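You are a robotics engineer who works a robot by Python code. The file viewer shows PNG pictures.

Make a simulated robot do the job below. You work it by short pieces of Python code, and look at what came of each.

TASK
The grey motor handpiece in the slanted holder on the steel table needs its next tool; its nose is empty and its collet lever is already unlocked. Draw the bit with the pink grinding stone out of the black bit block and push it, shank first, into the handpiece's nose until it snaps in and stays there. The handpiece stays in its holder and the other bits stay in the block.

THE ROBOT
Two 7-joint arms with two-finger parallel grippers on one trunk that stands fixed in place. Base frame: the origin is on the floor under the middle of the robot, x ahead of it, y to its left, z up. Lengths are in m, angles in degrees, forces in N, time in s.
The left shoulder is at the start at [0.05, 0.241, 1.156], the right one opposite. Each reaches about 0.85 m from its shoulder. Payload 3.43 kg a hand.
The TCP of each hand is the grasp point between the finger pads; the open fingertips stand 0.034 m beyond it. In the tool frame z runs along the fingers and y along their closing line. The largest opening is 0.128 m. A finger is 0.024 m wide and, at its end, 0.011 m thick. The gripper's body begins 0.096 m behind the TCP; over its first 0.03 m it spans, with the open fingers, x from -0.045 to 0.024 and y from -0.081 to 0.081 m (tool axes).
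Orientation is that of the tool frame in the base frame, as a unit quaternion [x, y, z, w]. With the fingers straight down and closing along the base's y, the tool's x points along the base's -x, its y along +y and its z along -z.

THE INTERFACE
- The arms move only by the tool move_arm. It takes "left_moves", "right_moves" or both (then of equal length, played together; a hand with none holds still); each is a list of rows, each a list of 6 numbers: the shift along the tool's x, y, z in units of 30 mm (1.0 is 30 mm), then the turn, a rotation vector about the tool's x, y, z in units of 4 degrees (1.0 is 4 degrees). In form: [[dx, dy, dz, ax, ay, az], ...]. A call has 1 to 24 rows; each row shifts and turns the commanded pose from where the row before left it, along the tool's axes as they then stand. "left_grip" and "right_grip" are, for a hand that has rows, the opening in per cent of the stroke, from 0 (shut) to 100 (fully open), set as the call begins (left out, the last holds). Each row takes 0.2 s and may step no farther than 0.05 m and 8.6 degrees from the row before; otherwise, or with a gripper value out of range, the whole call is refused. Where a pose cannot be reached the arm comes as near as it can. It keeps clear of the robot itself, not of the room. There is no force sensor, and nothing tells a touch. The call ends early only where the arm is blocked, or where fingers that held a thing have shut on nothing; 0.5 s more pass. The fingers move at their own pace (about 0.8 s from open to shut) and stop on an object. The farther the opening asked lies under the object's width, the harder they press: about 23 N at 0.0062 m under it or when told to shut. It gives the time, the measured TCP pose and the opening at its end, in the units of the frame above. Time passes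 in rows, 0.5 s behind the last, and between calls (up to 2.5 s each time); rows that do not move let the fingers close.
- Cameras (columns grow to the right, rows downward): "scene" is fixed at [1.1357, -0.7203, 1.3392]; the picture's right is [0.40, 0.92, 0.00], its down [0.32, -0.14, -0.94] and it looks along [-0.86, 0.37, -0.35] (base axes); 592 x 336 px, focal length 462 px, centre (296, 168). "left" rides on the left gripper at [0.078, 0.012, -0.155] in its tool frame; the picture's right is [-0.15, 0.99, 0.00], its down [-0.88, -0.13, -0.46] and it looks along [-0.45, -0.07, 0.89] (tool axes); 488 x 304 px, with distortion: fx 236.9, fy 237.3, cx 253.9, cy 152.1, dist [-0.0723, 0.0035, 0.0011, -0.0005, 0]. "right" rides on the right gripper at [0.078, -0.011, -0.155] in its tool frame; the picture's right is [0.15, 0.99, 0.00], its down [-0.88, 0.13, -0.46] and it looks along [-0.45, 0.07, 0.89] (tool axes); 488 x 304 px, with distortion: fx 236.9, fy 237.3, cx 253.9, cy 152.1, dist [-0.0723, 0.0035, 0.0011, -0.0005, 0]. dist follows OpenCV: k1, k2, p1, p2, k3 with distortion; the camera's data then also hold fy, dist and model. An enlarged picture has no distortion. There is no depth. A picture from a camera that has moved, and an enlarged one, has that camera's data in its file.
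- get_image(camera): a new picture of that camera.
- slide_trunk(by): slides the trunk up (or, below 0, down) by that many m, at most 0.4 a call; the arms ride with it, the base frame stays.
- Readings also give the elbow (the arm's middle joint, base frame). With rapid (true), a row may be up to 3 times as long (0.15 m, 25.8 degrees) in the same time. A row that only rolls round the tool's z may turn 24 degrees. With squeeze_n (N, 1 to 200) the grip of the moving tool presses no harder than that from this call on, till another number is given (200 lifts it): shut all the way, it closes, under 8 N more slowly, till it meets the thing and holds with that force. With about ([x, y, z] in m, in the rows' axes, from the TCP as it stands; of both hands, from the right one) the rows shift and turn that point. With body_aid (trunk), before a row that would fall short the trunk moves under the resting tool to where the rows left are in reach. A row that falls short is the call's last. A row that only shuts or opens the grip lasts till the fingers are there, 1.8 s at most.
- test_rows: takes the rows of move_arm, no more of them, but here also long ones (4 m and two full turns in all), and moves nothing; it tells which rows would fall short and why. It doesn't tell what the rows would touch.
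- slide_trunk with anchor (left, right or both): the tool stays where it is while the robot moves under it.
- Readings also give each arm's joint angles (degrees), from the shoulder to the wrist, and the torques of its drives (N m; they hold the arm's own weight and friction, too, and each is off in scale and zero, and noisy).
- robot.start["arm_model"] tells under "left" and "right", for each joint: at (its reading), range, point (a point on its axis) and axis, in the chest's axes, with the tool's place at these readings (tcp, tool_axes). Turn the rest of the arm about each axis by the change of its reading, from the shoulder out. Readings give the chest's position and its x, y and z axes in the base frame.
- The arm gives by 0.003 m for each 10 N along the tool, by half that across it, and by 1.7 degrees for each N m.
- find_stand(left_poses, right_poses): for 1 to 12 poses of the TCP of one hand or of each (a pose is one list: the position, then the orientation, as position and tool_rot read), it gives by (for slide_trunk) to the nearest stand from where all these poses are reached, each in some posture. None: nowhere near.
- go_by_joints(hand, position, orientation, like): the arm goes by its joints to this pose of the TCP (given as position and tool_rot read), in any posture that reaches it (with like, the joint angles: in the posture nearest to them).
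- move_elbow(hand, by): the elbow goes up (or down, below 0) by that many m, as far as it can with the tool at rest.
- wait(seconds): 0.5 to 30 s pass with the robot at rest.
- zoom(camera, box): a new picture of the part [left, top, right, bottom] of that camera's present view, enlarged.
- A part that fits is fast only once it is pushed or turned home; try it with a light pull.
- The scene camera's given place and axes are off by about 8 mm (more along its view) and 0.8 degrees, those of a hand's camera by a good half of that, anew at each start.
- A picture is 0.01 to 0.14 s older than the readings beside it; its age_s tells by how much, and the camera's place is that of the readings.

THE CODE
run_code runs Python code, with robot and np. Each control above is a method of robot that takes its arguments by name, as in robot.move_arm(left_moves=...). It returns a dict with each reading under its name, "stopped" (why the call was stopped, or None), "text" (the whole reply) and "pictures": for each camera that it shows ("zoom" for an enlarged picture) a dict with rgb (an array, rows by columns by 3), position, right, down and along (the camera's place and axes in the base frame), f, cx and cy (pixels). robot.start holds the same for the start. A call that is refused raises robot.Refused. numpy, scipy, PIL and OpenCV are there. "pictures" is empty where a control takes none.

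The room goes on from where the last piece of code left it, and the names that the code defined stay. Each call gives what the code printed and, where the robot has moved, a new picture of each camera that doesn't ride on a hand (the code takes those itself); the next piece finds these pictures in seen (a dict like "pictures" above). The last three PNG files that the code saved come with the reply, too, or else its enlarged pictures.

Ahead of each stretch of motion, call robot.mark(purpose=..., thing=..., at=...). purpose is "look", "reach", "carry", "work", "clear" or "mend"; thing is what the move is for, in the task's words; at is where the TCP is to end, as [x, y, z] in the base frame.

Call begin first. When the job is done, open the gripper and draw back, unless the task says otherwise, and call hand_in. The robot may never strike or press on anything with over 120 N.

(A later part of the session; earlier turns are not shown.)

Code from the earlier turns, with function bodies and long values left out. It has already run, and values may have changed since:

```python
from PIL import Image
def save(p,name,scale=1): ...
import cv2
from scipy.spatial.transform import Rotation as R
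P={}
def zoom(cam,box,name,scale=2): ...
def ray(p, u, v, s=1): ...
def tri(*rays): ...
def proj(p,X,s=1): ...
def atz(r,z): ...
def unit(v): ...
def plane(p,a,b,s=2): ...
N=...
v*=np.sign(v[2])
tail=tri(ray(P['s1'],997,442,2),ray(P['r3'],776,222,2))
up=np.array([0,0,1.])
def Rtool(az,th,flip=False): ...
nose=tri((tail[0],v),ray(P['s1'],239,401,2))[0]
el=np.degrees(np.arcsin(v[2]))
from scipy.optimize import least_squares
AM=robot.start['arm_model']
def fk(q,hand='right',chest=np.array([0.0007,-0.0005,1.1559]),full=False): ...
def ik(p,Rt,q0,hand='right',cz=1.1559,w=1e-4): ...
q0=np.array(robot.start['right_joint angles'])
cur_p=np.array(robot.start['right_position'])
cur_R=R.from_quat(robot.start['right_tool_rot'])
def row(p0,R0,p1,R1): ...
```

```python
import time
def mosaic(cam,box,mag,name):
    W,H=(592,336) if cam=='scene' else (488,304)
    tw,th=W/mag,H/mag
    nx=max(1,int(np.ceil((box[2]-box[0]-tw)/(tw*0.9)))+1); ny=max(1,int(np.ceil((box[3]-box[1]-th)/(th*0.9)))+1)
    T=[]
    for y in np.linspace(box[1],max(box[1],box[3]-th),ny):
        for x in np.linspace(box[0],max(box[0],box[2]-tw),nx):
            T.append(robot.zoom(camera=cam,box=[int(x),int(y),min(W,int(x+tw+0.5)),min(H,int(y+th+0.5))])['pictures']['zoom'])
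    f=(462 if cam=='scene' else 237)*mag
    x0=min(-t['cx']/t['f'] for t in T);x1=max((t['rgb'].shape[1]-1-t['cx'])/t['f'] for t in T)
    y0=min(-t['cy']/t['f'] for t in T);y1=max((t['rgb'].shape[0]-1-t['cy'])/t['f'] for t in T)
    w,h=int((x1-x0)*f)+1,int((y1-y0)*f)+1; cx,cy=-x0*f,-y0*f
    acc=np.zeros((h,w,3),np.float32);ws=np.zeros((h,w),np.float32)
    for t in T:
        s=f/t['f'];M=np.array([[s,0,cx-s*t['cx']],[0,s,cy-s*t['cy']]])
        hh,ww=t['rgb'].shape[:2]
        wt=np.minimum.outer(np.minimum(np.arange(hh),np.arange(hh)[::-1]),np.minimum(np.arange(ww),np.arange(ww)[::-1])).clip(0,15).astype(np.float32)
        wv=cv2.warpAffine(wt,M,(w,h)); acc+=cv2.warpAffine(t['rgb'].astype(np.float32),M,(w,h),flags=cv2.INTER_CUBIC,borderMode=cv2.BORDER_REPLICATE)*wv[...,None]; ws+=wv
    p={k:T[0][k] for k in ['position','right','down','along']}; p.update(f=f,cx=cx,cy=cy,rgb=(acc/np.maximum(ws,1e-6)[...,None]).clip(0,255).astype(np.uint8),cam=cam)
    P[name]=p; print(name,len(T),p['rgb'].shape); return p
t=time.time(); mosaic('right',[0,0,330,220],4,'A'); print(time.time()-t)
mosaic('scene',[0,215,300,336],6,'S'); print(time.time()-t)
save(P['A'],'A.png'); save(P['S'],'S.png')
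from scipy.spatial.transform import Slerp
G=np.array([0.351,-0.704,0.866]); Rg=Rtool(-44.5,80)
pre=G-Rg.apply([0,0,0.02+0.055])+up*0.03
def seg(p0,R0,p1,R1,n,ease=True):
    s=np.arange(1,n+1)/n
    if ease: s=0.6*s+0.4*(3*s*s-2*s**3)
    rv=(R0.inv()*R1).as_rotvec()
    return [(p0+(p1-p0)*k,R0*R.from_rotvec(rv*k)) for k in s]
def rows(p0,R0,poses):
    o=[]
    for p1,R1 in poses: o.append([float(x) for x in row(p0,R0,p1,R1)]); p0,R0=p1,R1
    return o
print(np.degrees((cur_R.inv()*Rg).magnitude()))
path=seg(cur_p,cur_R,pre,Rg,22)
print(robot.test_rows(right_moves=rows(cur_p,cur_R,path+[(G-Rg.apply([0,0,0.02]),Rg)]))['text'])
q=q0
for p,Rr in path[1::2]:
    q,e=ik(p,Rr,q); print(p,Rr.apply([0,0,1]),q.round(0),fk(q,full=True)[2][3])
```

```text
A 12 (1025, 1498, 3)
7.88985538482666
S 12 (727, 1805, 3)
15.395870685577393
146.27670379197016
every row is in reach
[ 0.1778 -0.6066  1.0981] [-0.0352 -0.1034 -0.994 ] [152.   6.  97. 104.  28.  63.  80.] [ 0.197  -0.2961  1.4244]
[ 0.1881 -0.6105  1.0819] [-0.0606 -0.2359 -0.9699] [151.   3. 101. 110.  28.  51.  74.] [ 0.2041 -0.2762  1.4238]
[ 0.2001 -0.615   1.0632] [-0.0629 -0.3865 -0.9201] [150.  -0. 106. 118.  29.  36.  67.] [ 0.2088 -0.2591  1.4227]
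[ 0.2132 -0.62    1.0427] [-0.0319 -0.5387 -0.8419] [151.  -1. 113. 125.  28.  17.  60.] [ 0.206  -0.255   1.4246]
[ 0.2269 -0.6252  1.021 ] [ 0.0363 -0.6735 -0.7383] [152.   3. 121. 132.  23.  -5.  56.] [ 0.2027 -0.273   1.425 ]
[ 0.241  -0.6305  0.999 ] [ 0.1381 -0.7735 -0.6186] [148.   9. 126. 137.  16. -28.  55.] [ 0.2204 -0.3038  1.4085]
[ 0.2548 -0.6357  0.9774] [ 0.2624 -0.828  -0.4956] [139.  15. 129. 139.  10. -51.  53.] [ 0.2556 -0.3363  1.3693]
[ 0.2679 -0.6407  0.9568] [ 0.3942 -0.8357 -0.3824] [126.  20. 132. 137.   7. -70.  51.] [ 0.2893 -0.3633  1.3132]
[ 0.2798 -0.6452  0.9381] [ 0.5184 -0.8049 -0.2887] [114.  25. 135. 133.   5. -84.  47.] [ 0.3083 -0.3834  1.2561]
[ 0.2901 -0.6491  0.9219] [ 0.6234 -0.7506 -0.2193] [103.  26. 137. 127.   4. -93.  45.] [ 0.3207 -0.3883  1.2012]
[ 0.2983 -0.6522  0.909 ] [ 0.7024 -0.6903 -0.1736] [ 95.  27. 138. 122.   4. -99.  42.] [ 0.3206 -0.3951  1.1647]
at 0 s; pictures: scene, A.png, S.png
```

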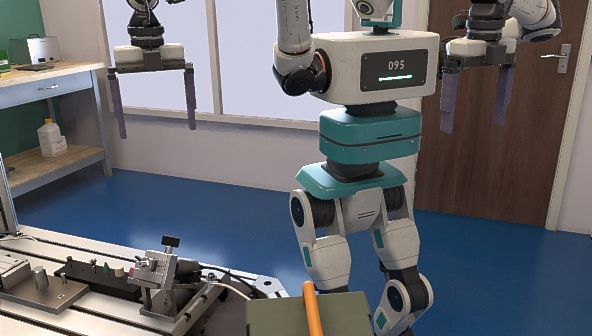

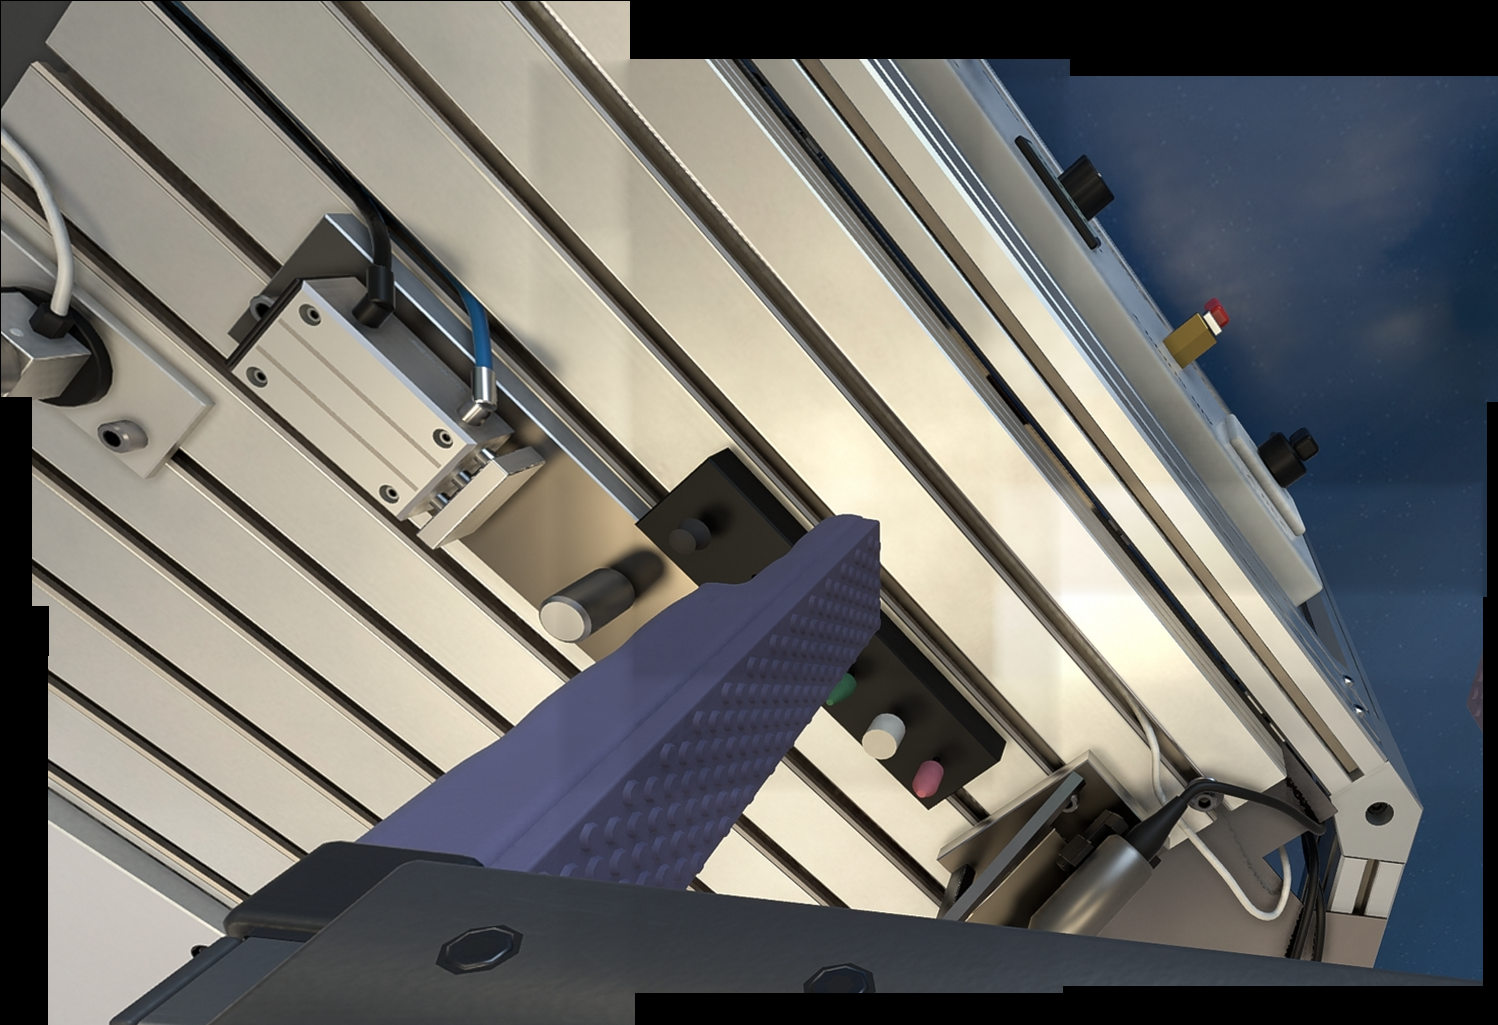

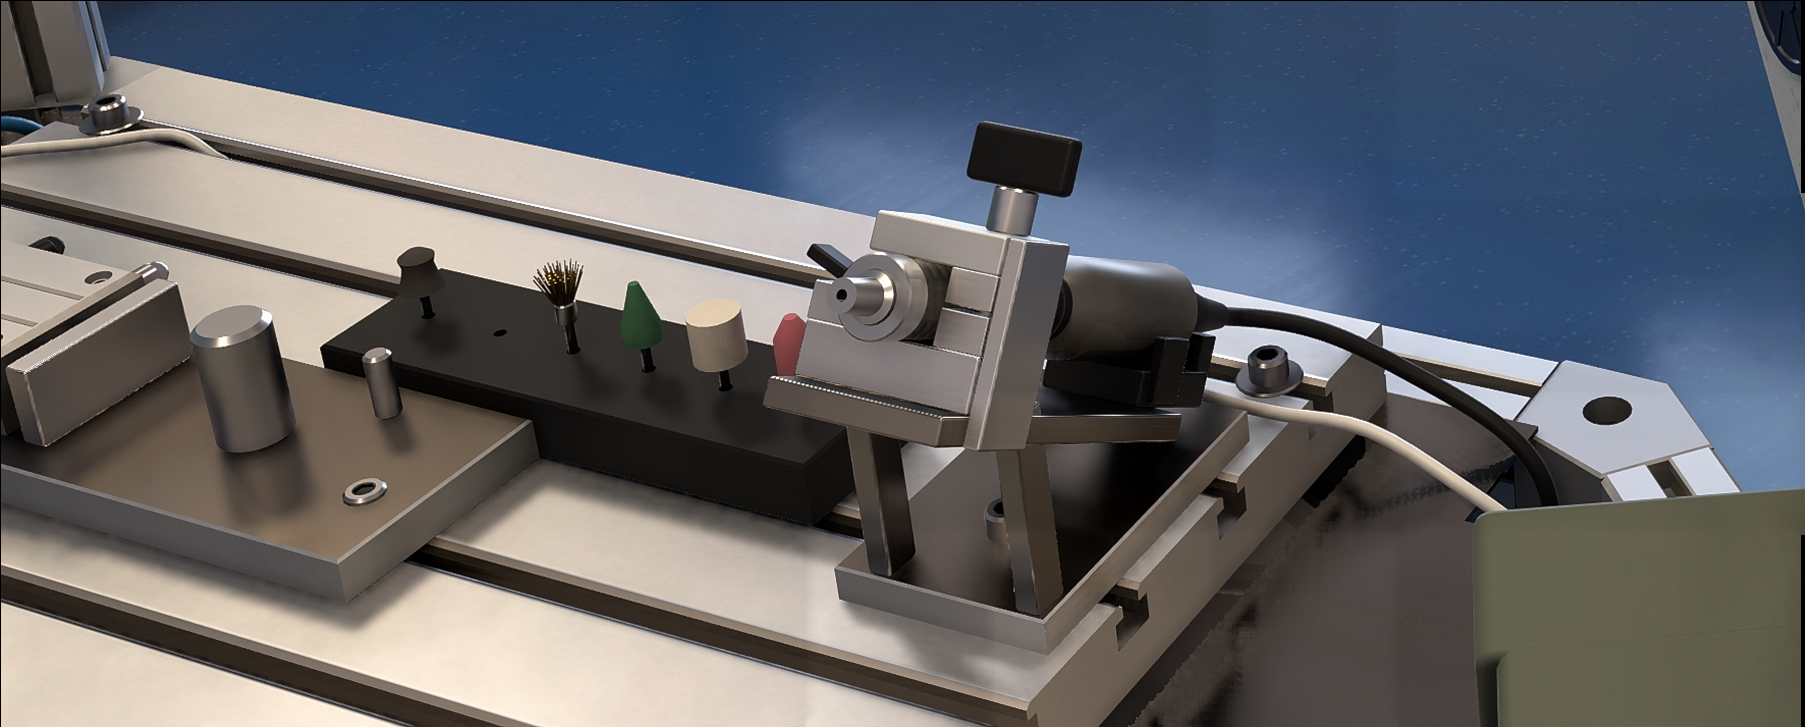

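```python
LOG={}
def state(r):
    return np.array(r['right_position']),R.from_quat(r['right_tool_rot'])
LOG['A']=state(robot.start)
cmd=[cur_p.copy(),cur_R]
def play(poses,grip=None,**kw):
    global last
    a=dict(right_moves=rows(cmd[0],cmd[1],poses),**kw)
    if grip is not None: a['right_grip']=grip
    r=robot.move_arm(**a); last=r
    cmd[0],cmd[1]=poses[-1]
    p,Rr=state(r)
    print('stopped',r['stopped'],'t',r['time'],'pos',p,'err mm',(p-cmd[0])*1000,'rot err',np.degrees((Rr*cmd[1].inv()).as_rotvec()),'w',r['right_gripper_width'])
    print(r['right_joint angles'],r['right_joint torques'],r['right_elbow'],r['chest position'])
    return r
W1=np.array([0.275,-0.635,1.0])
def leg(p0,a0,t0,p1,a1,t1,n):
    s=np.arange(1,n+1)/n; s=0.75*s+0.25*(3*s*s-2*s**3)
    return [(p0+(p1-p0)*k,Rtool(a0+(a1-a0)*k,t0+(t1-t0)*k)) for k in s]
L1=leg(cur_p,-180,0,W1,-55,52,19); L2=leg(W1,-55,52,pre,-44.5,80,8)
print(robot.test_rows(right_moves=rows(cur_p,cur_R,L1+L2[1::2]+[(G-Rg.apply([0,0,0.02]),Rg)]))['text'])
q=q0
for p,Rr in (L1+L2)[::2]:
    q,e=ik(p,Rr,q); print(p,q.round(0),fk(q,full=True)[2][3])
if 'every row' in robot.test_rows(right_moves=rows(cur_p,cur_R,L1+L2[1::2]+[(G-Rg.apply([0,0,0.02]),Rg)]))['text']:
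    robot.mark(purpose='reach',thing='bit with the pink grinding stone',at=list(G-Rg.apply([0,0,0.02])))
    r=play(L1,grip=60); LOG['B']=state(r)
    p=robot.get_image(camera='right')['pictures']['right']; save(p,'right.png',2)
```

```text
every row is in reach
[ 0.174  -0.6048  1.1064] [152.  10.  95.  99.  26.  71.  82.] [ 0.1931 -0.3144  1.4222]
[ 0.1838 -0.6078  1.096 ] [150.   9. 100.  98.  23.  68.  75.] [ 0.2039 -0.3116  1.4169]
[ 0.1949 -0.6111  1.0843] [148.   8. 104. 100.  19.  62.  68.] [ 0.2146 -0.3023  1.4127]
[ 0.2068 -0.6146  1.0718] [147.   5. 109. 104.  15.  54.  61.] [ 0.2223 -0.2876  1.4107]
[ 0.2192 -0.6183  1.0588] [147.   2. 113. 110.  12.  42.  53.] [ 0.224  -0.2717  1.4119]
[ 0.2316 -0.622   1.0457] [149.   0. 117. 117.   8.  27.  46.] [ 0.2188 -0.2616  1.4163]
[ 0.2438 -0.6257  1.0328] [151.   1. 121. 124.   2.  10.  40.] [ 0.2083 -0.2645  1.4226]
[ 0.2553 -0.6291  1.0207] [154.   5. 122. 131.  -5.  -7.  34.] [ 0.1959 -0.2842  1.4271]
[ 0.2659 -0.6323  1.0096] [156.  11. 120. 134. -13. -24.  28.] [ 0.1828 -0.3185  1.4263]
[ 0.275 -0.635  1.   ] [158.  19. 117. 135. -23. -38.  22.] [ 0.1677 -0.3582  1.4189]
[ 0.2803 -0.6389  0.9794] [152.  26. 120. 136. -19. -53.  17.] [ 0.1864 -0.3939  1.3901]
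[ 0.2867 -0.6436  0.9545] [146.  37. 124. 134. -18. -70.  11.] [ 0.193  -0.4424  1.3454]
[ 0.293  -0.6483  0.9296] [141.  50. 129. 128. -20. -83.   4.] [ 0.1801 -0.4881  1.2937]
[ 0.2983 -0.6522  0.909 ] [138.  61. 134. 122. -26. -90.  -3.] [ 0.1536 -0.5197  1.2483]
stopped None t 4.3 pos [ 0.2754 -0.6344  1.    ] err mm [0.4 0.6 0. ] rot err [-0.0848  0.3009  0.0158] w 0.0763
[156.2, 17.8, 117.5, 135.3, -23.9, -37.8, 24.7] [6.61, -11.02, -0.9, -2.23, 0.49, -1.23, -0.06] [0.1752, -0.3528, 1.418] [0.0007, -0.0004, 1.1557]
at 4 s; pictures: scene, right.png
```

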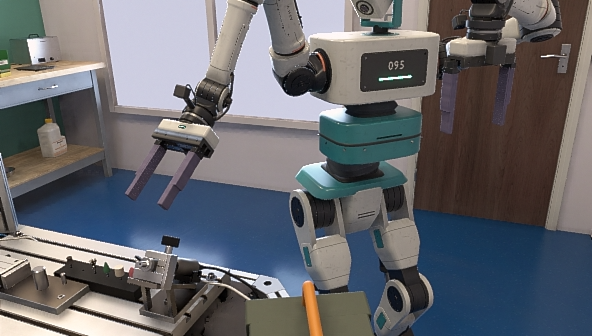

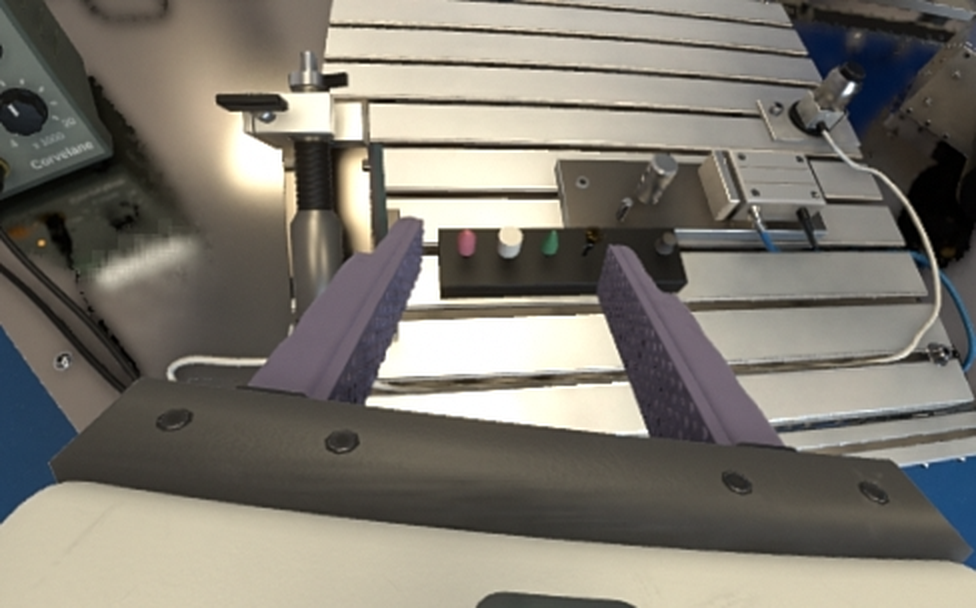

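```python
mosaic('right',[90,10,420,170],5,'B'); save(P['B'],'B.png')
mosaic('scene',[115,100,230,220],5,'SB'); save(P['SB'],'SB.png')
```

```text
B 12 (862, 1782, 3)
SB 2 (600, 599, 3)
at 4 s; pictures: B.png, SB.png
```

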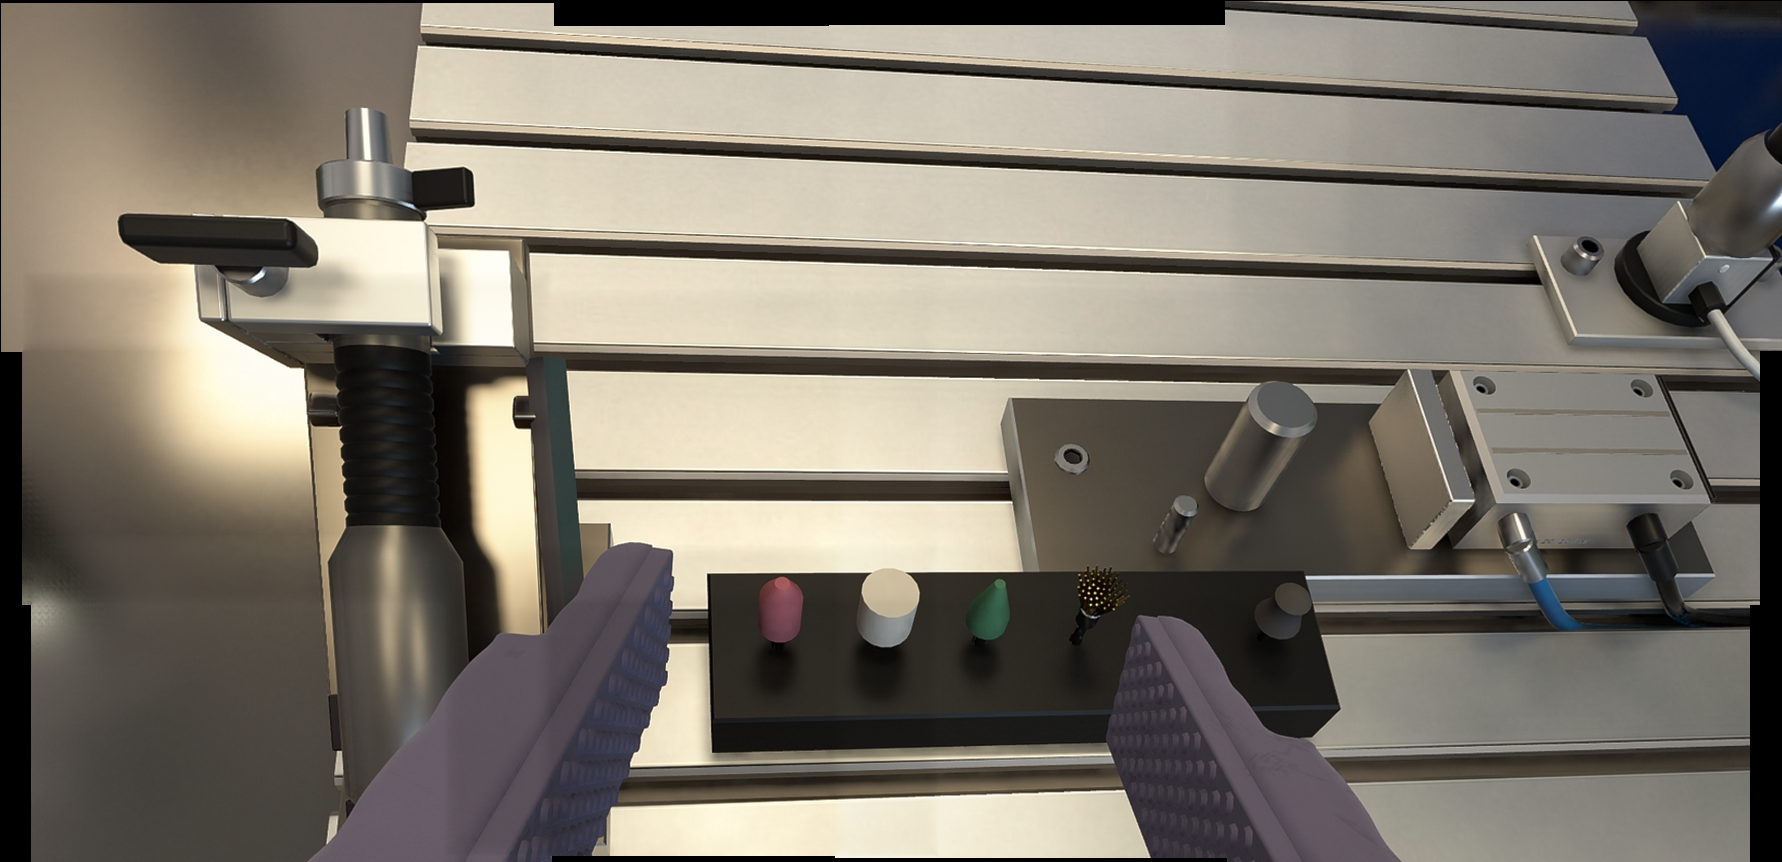

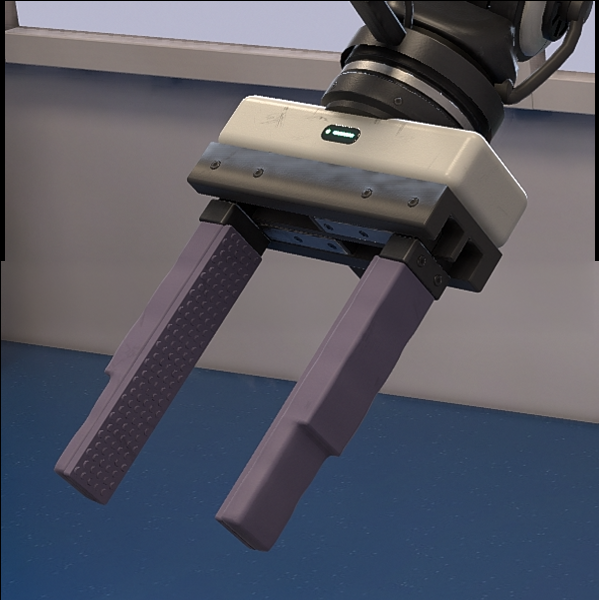

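```python
OBS={
'pink':dict(A=(921,793),B=(782,582),S=(791,316)),
'white':dict(A=(880,743),B=(890,593),S=(713,310)),
'green':dict(A=(831,701),B=(1000,583),S=(632,283)),
'bigpin':dict(A=(563,621),B=(1283,406),S=(231,322)),
'smallpin':dict(B=(1186,505),S=(376,354)),
'washer':dict(B=(1072,457),S=(365,489)),
'sc1':dict(A=(389,493),B=(1484,385)),
'sc2':dict(A=(443,437),B=(1518,479),S=(98,277)),
'sc3':dict(A=(257,376),B=(1641,388)),
'sc4':dict(A=(310,314),B=(1682,479)),
'bolt':dict(A=(112,436),B=(1588,246)),
'bk1':dict(A=(929,809),B=(708,574),S=(804,463)),
'bk2':dict(A=(997,761),B=(712,720)),
'bk3':dict(A=(705,457),B=(1340,708)),
'bk4':dict(A=(635,523),B=(1304,571),S=(321,346)),
'pl':dict(B=(1012,398),S=(338,563)),
'hole':dict(A=(1379,813),S=(1607,410)),
'bolt2':dict(A=(1205,801),S=(1267,353)),
'nose':dict(B=(366,112),S=(841,295)),
}
def sheet(items,name,half=30,k=3,cols=8,gam=0.7):
    ims=[]
    for lab,v,(u,w) in items:
        n=2*half*k; M=np.array([[k,0,n/2-k*u],[0,k,n/2-k*w]],float)
        im=cv2.warpAffine(P[v]['rgb'],M,(n,n),flags=cv2.INTER_CUBIC); im=(255*(im/255.)**gam).astype(np.uint8)
        cv2.drawMarker(im,(n//2,n//2),(0,255,255),cv2.MARKER_CROSS,9,1); cv2.putText(im,f'{lab} {v}',(2,12),0,0.45,(255,0,0),1); ims.append(im)
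    while len(ims)%cols: ims.append(ims[0]*0)
    Image.fromarray(np.vstack([np.hstack(ims[i:i+cols]) for i in range(0,len(ims),cols)])).save(name)
sheet([(k,v,uv) for k,o in OBS.items() for v,uv in o.items()],'sheet.png')
def corr(p,c):
    M=np.c_[p['right'],p['down'],p['along']]; M=R.from_matrix(M).as_matrix()
    M2=M@R.from_rotvec(c[3:6]).as_matrix(); q=dict(p); q.update(position=p['position']+M@c[:3],right=M2[:,0],down=M2[:,1],along=M2[:,2]); return q
CAL={'right':np.zeros(6),'scene':np.zeros(6)}; VW={}
def C(v,cal=None,vw=None):
    cal=cal or CAL; vw=VW if vw is None else vw
    p=corr(P[v],cal[P[v]['cam']]); 
    return corr(p,vw[v[0]]) if P[v]['cam']=='right' and v[0] in vw else p
def BA(extra=None,nx=0,x0e=None,verbose=True):
    global CAL,VW,X,XE
    names=list(OBS); views=sorted({v for o in OBS.values() for v in o}); hv=sorted({v[0] for v in views if P[v]['cam']=='right'})
    X0=np.array([tri(*[ray(P[v],*uv) for v,uv in OBS[n].items()])[0] for n in names])
    def un(x):
        cal={'right':x[:6],'scene':x[6:12]}; vw={v:x[12+6*i:18+6*i] for i,v in enumerate(hv)}; k=12+6*len(hv)
        return cal,vw,dict(zip(names,x[k:k+3*len(names)].reshape(-1,3))),x[k+3*len(names):]
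    def f(x):
        cal,vw,X,xe=un(x); cams={v:C(v,cal,vw) for v in views}; o=[]
        for n in names:
            for v,uv in OBS[n].items(): o+=list((proj(cams[v],X[n])-uv)/0.8)
        o+=list(cal['right']/np.r_[[0.004]*3,[0.007]*3])+list(cal['scene']/np.r_[0.007,0.007,0.012,[0.012]*3])
        for v in hv: o+=list(vw[v]/np.r_[[0.0003]*3,[0.0015]*3])
        if extra: o+=list(extra(cal,vw,X,xe))
        return np.array(o)
    s=least_squares(f,np.r_[np.zeros(12+6*len(hv)),X0.ravel(),[] if x0e is None else x0e],x_scale=1e-3,loss='soft_l1',f_scale=2)
    CAL,VW,X,XE=un(s.x); sd=un(np.sqrt(np.diag(np.linalg.inv(s.jac.T@s.jac))))
    for k in CAL: print(k,CAL[k][:3]*1000,np.degrees(CAL[k][3:]),'sd',sd[0][k][:3]*1000,np.degrees(sd[0][k][3:]))
    for k in VW: print(k,VW[k][:3]*1000,np.degrees(VW[k][3:]))
    if verbose:
        for n in names: print(n,X[n],(sd[2][n]*1000).round(1),{v:(proj(C(v),X[n])-uv).round(1).tolist() for v,uv in OBS[n].items()})
    return s
s=BA()
```

```text
right [-1.5282  2.3422  1.3887] [-0.2098 -0.018   0.0809] sd [1.3092 1.115  3.7103] [0.1729 0.1481 0.2798]
scene [ 4.1133 -5.2522 -1.4023] [-0.3243  0.3311  0.9461] sd [4.7466 5.6485 7.0983] [0.3265 0.2983 0.1972]
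A [-0.0123  0.0032  0.0075] [ 0.0159  0.0031 -0.0382]
B [0.0039 0.0094 0.0002] [-0.0255 -0.004   0.0422]
pink [ 0.352  -0.7007  0.8833] [2.1 1.5 3.9] {'A': [0.0, 0.2], 'B': [-0.6, 0.6], 'S': [-1.0, -0.2]}
white [ 0.3304 -0.7216  0.8785] [2.1 1.6 4. ] {'A': [-0.4, 0.5], 'B': [0.4, 0.1], 'S': [0.5, 0.2]}
green [ 0.3094 -0.7434  0.8821] [2.  1.7 4. ] {'A': [-1.8, 0.5], 'B': [-0.1, 0.6], 'S': [0.4, 0.0]}
bigpin [ 0.2851 -0.8555  0.8845] [2.  2.4 4. ] {'A': [1.0, -0.2], 'B': [0.6, -0.6], 'S': [0.0, 0.3]}
smallpin [ 0.2891 -0.8189  0.8653] [2.  2.2 4.1] {'B': [0.3, -0.2], 'S': [0.3, 0.2]}
washer [ 0.3316 -0.8243  0.8454] [2.2 2.2 4.1] {'B': [0.1, -0.1], 'S': [0.1, 0.1]}
sc1 [ 0.2423 -0.9271  0.8726] [2.1 3.1 4.3] {'A': [0.0, -0.0], 'B': [-0.0, -0.0]}
sc2 [ 0.2152 -0.8999  0.8727] [2.  2.7 4.2] {'A': [0.0, 0.3], 'B': [0.3, 0.1], 'S': [0.1, 0.2]}
sc3 [ 0.2012 -0.9682  0.8725] [2.2 3.6 4.5] {'A': [-0.1, 0.1], 'B': [0.0, 0.1]}
sc4 [ 0.1742 -0.9406  0.8735] [2.1 3.2 4.4] {'A': [-0.3, 0.4], 'B': [0.0, 0.4]}
bolt [ 0.2455 -1.0669  0.8414] [2.6 5.3 5.2] {'A': [-0.1, 0.2], 'B': [0.0, 0.3]}
bk1 [ 0.3827 -0.7038  0.8511] [2.3 1.6 4. ] {'A': [-0.6, -0.4], 'B': [0.1, -0.2], 'S': [0.5, 0.0]}
bk2 [ 0.3487 -0.6698  0.8504] [2.4 1.5 4.7] {'A': [0.9, -0.6], 'B': [0.0, -0.6]}
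bk3 [ 0.214  -0.8048  0.8492] [1.8 2.1 4.2] {'A': [1.4, -1.1], 'B': [0.0, -1.3]}
bk4 [ 0.2489 -0.8386  0.85  ] [1.9 2.3 4.2] {'A': [-0.0, -0.2], 'B': [-0.5, 0.2], 'S': [-0.4, -0.3]}
pl [ 0.3624 -0.8313  0.8427] [2.3 2.3 4. ] {'B': [-0.8, 0.6], 'S': [-0.7, -0.4]}
hole [ 0.3847 -0.4517  0.7968] [2.7 1.3 4.6] {'A': [0.2, 0.1], 'S': [-0.1, 0.1]}
bolt2 [ 0.3651 -0.5603  0.8383] [2.4 1.2 4.2] {'A': [-0.2, -0.1], 'S': [0.1, -0.0]}
nose [ 0.4736 -0.6902  0.9574] [3.1 1.7 3.5] {'B': [0.0, -0.0], 'S': [0.0, 0.0]}
at 4 s; pictures: sheet.png
```

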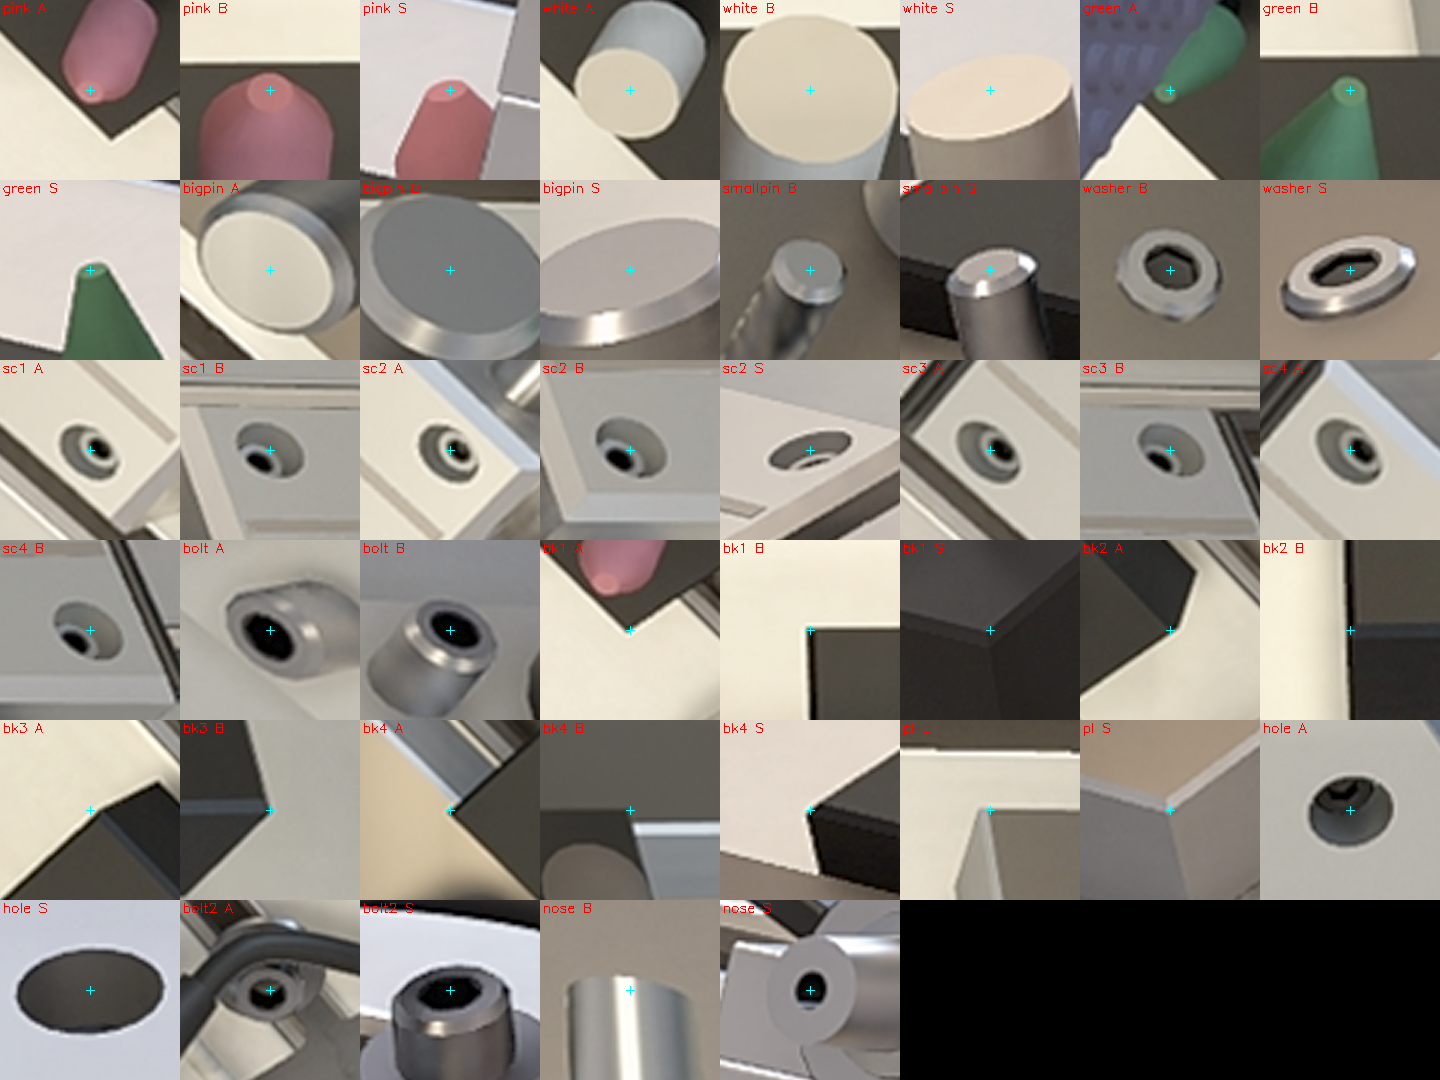

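```python
G=np.array([0.352,-0.7007,0.871]); Rg=Rtool(-45,80)
pre=G-Rg.apply([0,0,0.02+0.04])+up*0.012
r=play(leg(W1,-55,52,pre,-45,80,9),grip=14); LOG['C']=state(r)
mosaic('right',[60,10,450,260],4,'C'); save(P['C'],'C.png')
mosaic('scene',[100,150,280,290],6,'SC'); save(P['SC'],'SC.png')
```

```text
stopped None t 6.6 pos [ 0.3114 -0.6582  0.894 ] err mm [1.1819 0.7181 0.5811] rot err [ 0.2357  0.18   -0.0116] w 0.0178
[123.7, 56.1, 143.5, 117.9, -18.9, -91.3, 3.7] [6.54, -8.4, -0.3, -0.76, 0.25, -1.6, -0.01] [0.195, -0.506, 1.232] [0.0007, -0.0002, 1.1557]
C 16 (1091, 1711, 3)
SC 6 (841, 1080, 3)
at 7 s; pictures: scene, C.png, SC.png
```

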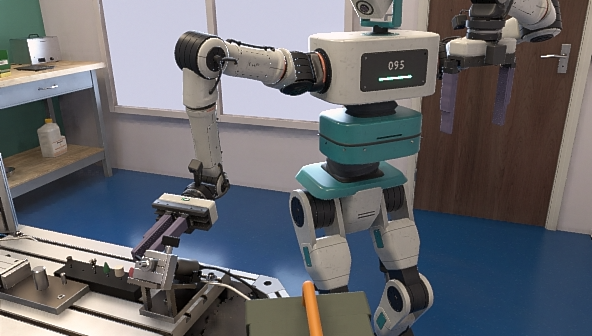

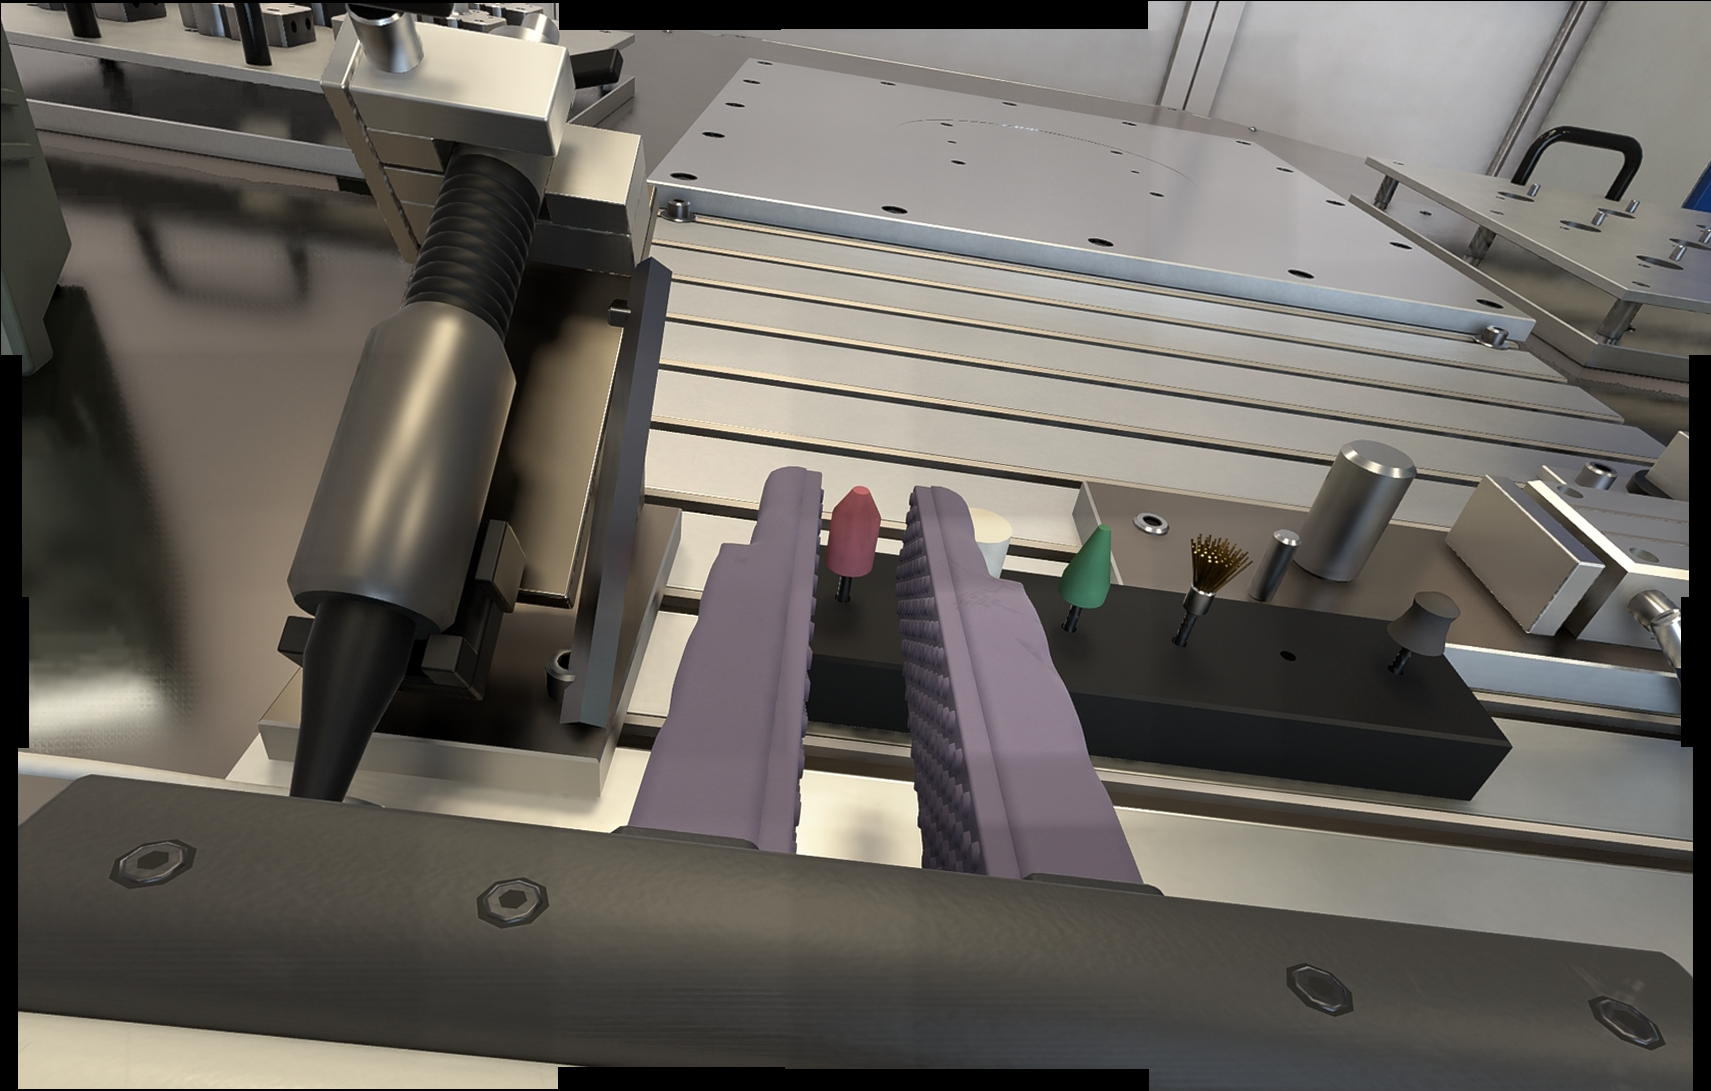

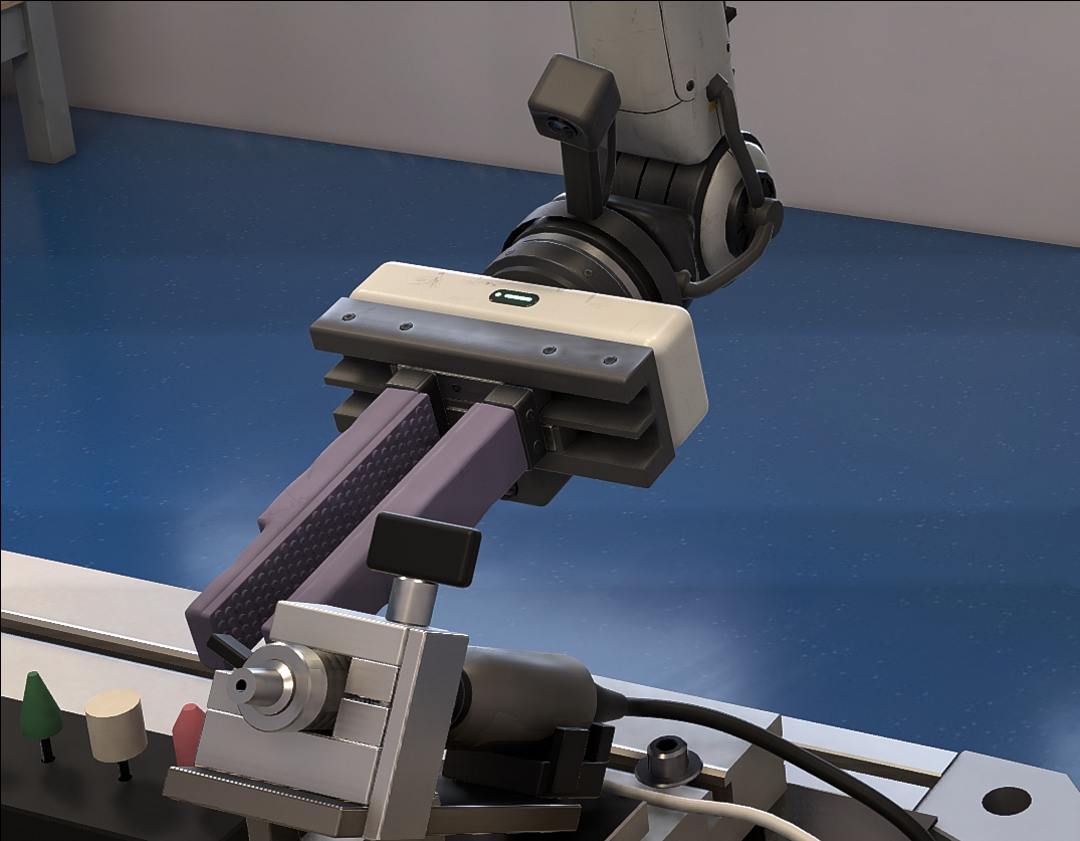

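```python
for k,uv in dict(pink=(861,490.5),green=(1105,527),bigpin=(1380,455),smallpin=(1288,537),washer=(1152,521),sc1=(1569,491),sc2=(1643,555),bk3=(1511,745),bk4=(1432,615),bolt=(1602,468)).items():
    if k!='bk4': OBS[k]['C']=uv
OBS['ehole']=dict(C=(1288,656),S=(500,333))
OBS['grey']=dict(A=(682,540),B=(1292,599),S=(416,255),C=(1438,603))
OBS['green']['A']=(829.5,702); OBS['white']['A']=(879,743.5); OBS['pink']['S']=(790.3,316); OBS['white']['S']=(712.7,312.3)
OBS['bigpin']=dict(A=(562.5,621),B=(1284,405.5),S=(231,321),C=(1380,455))
OBS['washer'].update(B=(1072.5,455.7),S=(363.7,488.3)); OBS['smallpin'].update(B=(1186,503.5),S=(376,353))
OBS['bolt'].update(A=(111,438),B=(1590,246)); OBS['nose']['B']=(366,111); OBS['bolt2']['A']=(1204,802)
for k in ['bk3','bk2']: OBS.pop(k)
LOG['SB']=LOG['B'];LOG['SC']=LOG['C']
WID={'A':0.1277,'B':0.0763,'C':0.0178}
SCR={'C':[(153,862),(513,902),(1320,989),(1627,1022)],'SC':[(610,360),(549,350),(406,326),(348,317)],'SB':[(412,202),(367,193),(258,172),(215,165)]}
FT={'A':[(879,521),None],'B':[(672,550),(1138,616)],'C':[(822,472),(916,487)]}
# nominal hand camera in tool frame
def camtool(v):
    p,Rr=LOG[v]; M=R.from_matrix(np.c_[P[v]['right'],P[v]['down'],P[v]['along']]); return Rr.inv().apply(P[v]['position']-p),Rr.inv()*M
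for v in 'ABC': print(camtool(v)[0],camtool(v)[1].as_rotvec(degrees=True))
sheet([(k,'C',o['C']) for k,o in OBS.items() if 'C' in o]+[('grey',v,uv) for v,uv in OBS['grey'].items()]+[('eh','S',OBS['ehole']['S'])]+[('scr',v,uv) for v in SCR for uv in SCR[v]]+[('ft',v,uv) for v in FT for uv in FT[v] if uv],'sheet.png')
```

```text
[ 0.0784 -0.0105 -0.1558] [-22.2448 -19.3614  79.9748]
[ 0.0774 -0.0114 -0.1558] [-22.2153 -19.3637  79.8946]
[ 0.0784 -0.0114 -0.1565] [-22.3769 -19.0915  79.9701]
at 7 s; pictures: sheet.png
```

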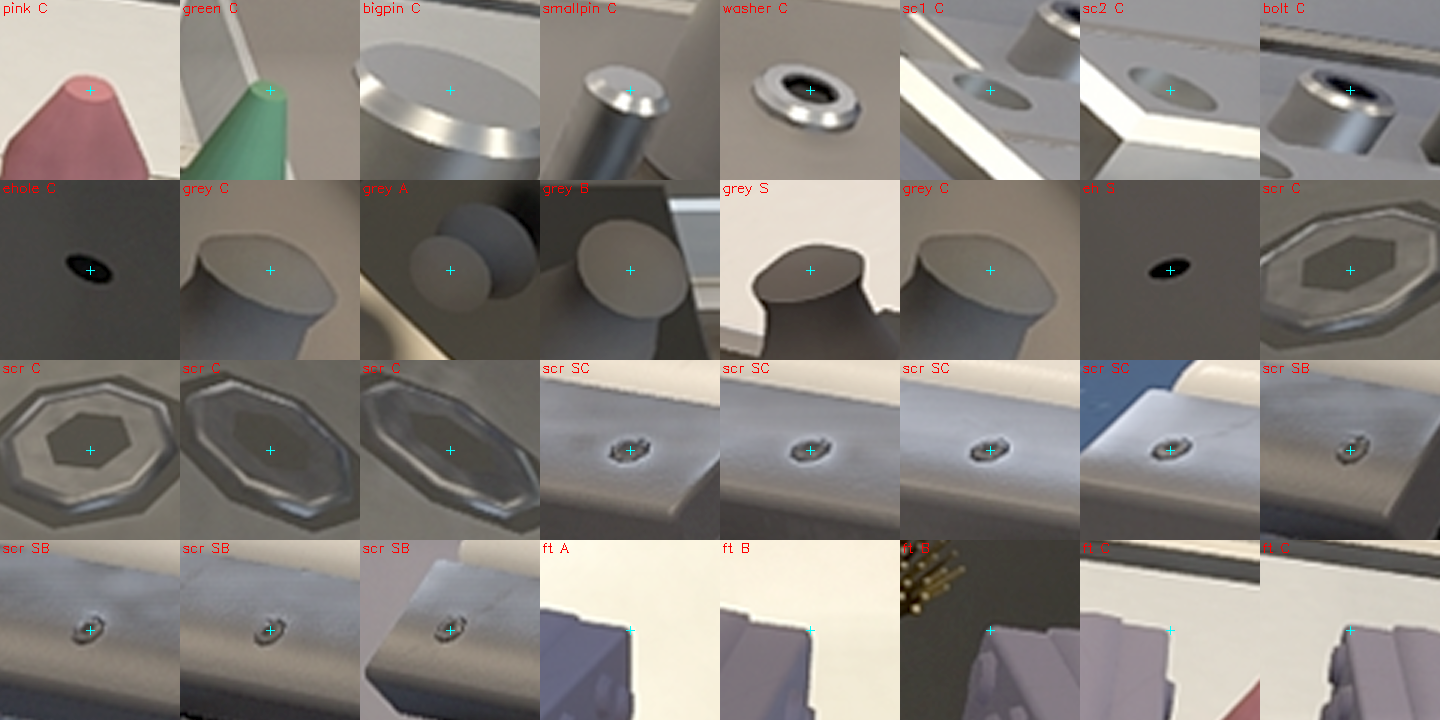

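```python
r=robot.get_image(camera='right'); print(r['text']); p=r['pictures']['right']; print({k:v for k,v in p.items() if k!='rgb'})
print({k:v for k,v in P['C'].items() if k!='rgb'})
if 'right_position' in r:
    LOG['C']=state(r); print(camtool('C')[0],camtool('C')[1].as_rotvec(degrees=True)); print((LOG['C'][0]-cmd[0])*1000,np.degrees((LOG['C'][1]*cmd[1].inv()).as_rotvec()))
```

```text
taken
{'position': array([ 0.2204, -0.5512,  0.9991]), 'right': array([-0.6829, -0.7161,  0.1442]), 'down': array([-0.5186,  0.3364, -0.786 ]), 'along': array([ 0.5144, -0.6116, -0.6012]), 'f': 236.9, 'cx': 253.9, 'cy': 152.1, 'fy': 237.3, 'dist': array([-0.0723,  0.0035,  0.0011, -0.0005,  0.    ]), 'model': 'radial', 'age_s': 0.028}
{'position': array([ 0.2204, -0.5512,  0.9991]), 'right': array([-0.6829, -0.7161,  0.1442]), 'down': array([-0.5186,  0.3364, -0.786 ]), 'along': array([ 0.5144, -0.6116, -0.6012]), 'f': 948, 'cx': 848.6147521160822, 'cy': 623.7206921764562, 'cam': 'right'}
at 7 s; pictures: none, as the robot has not moved
```

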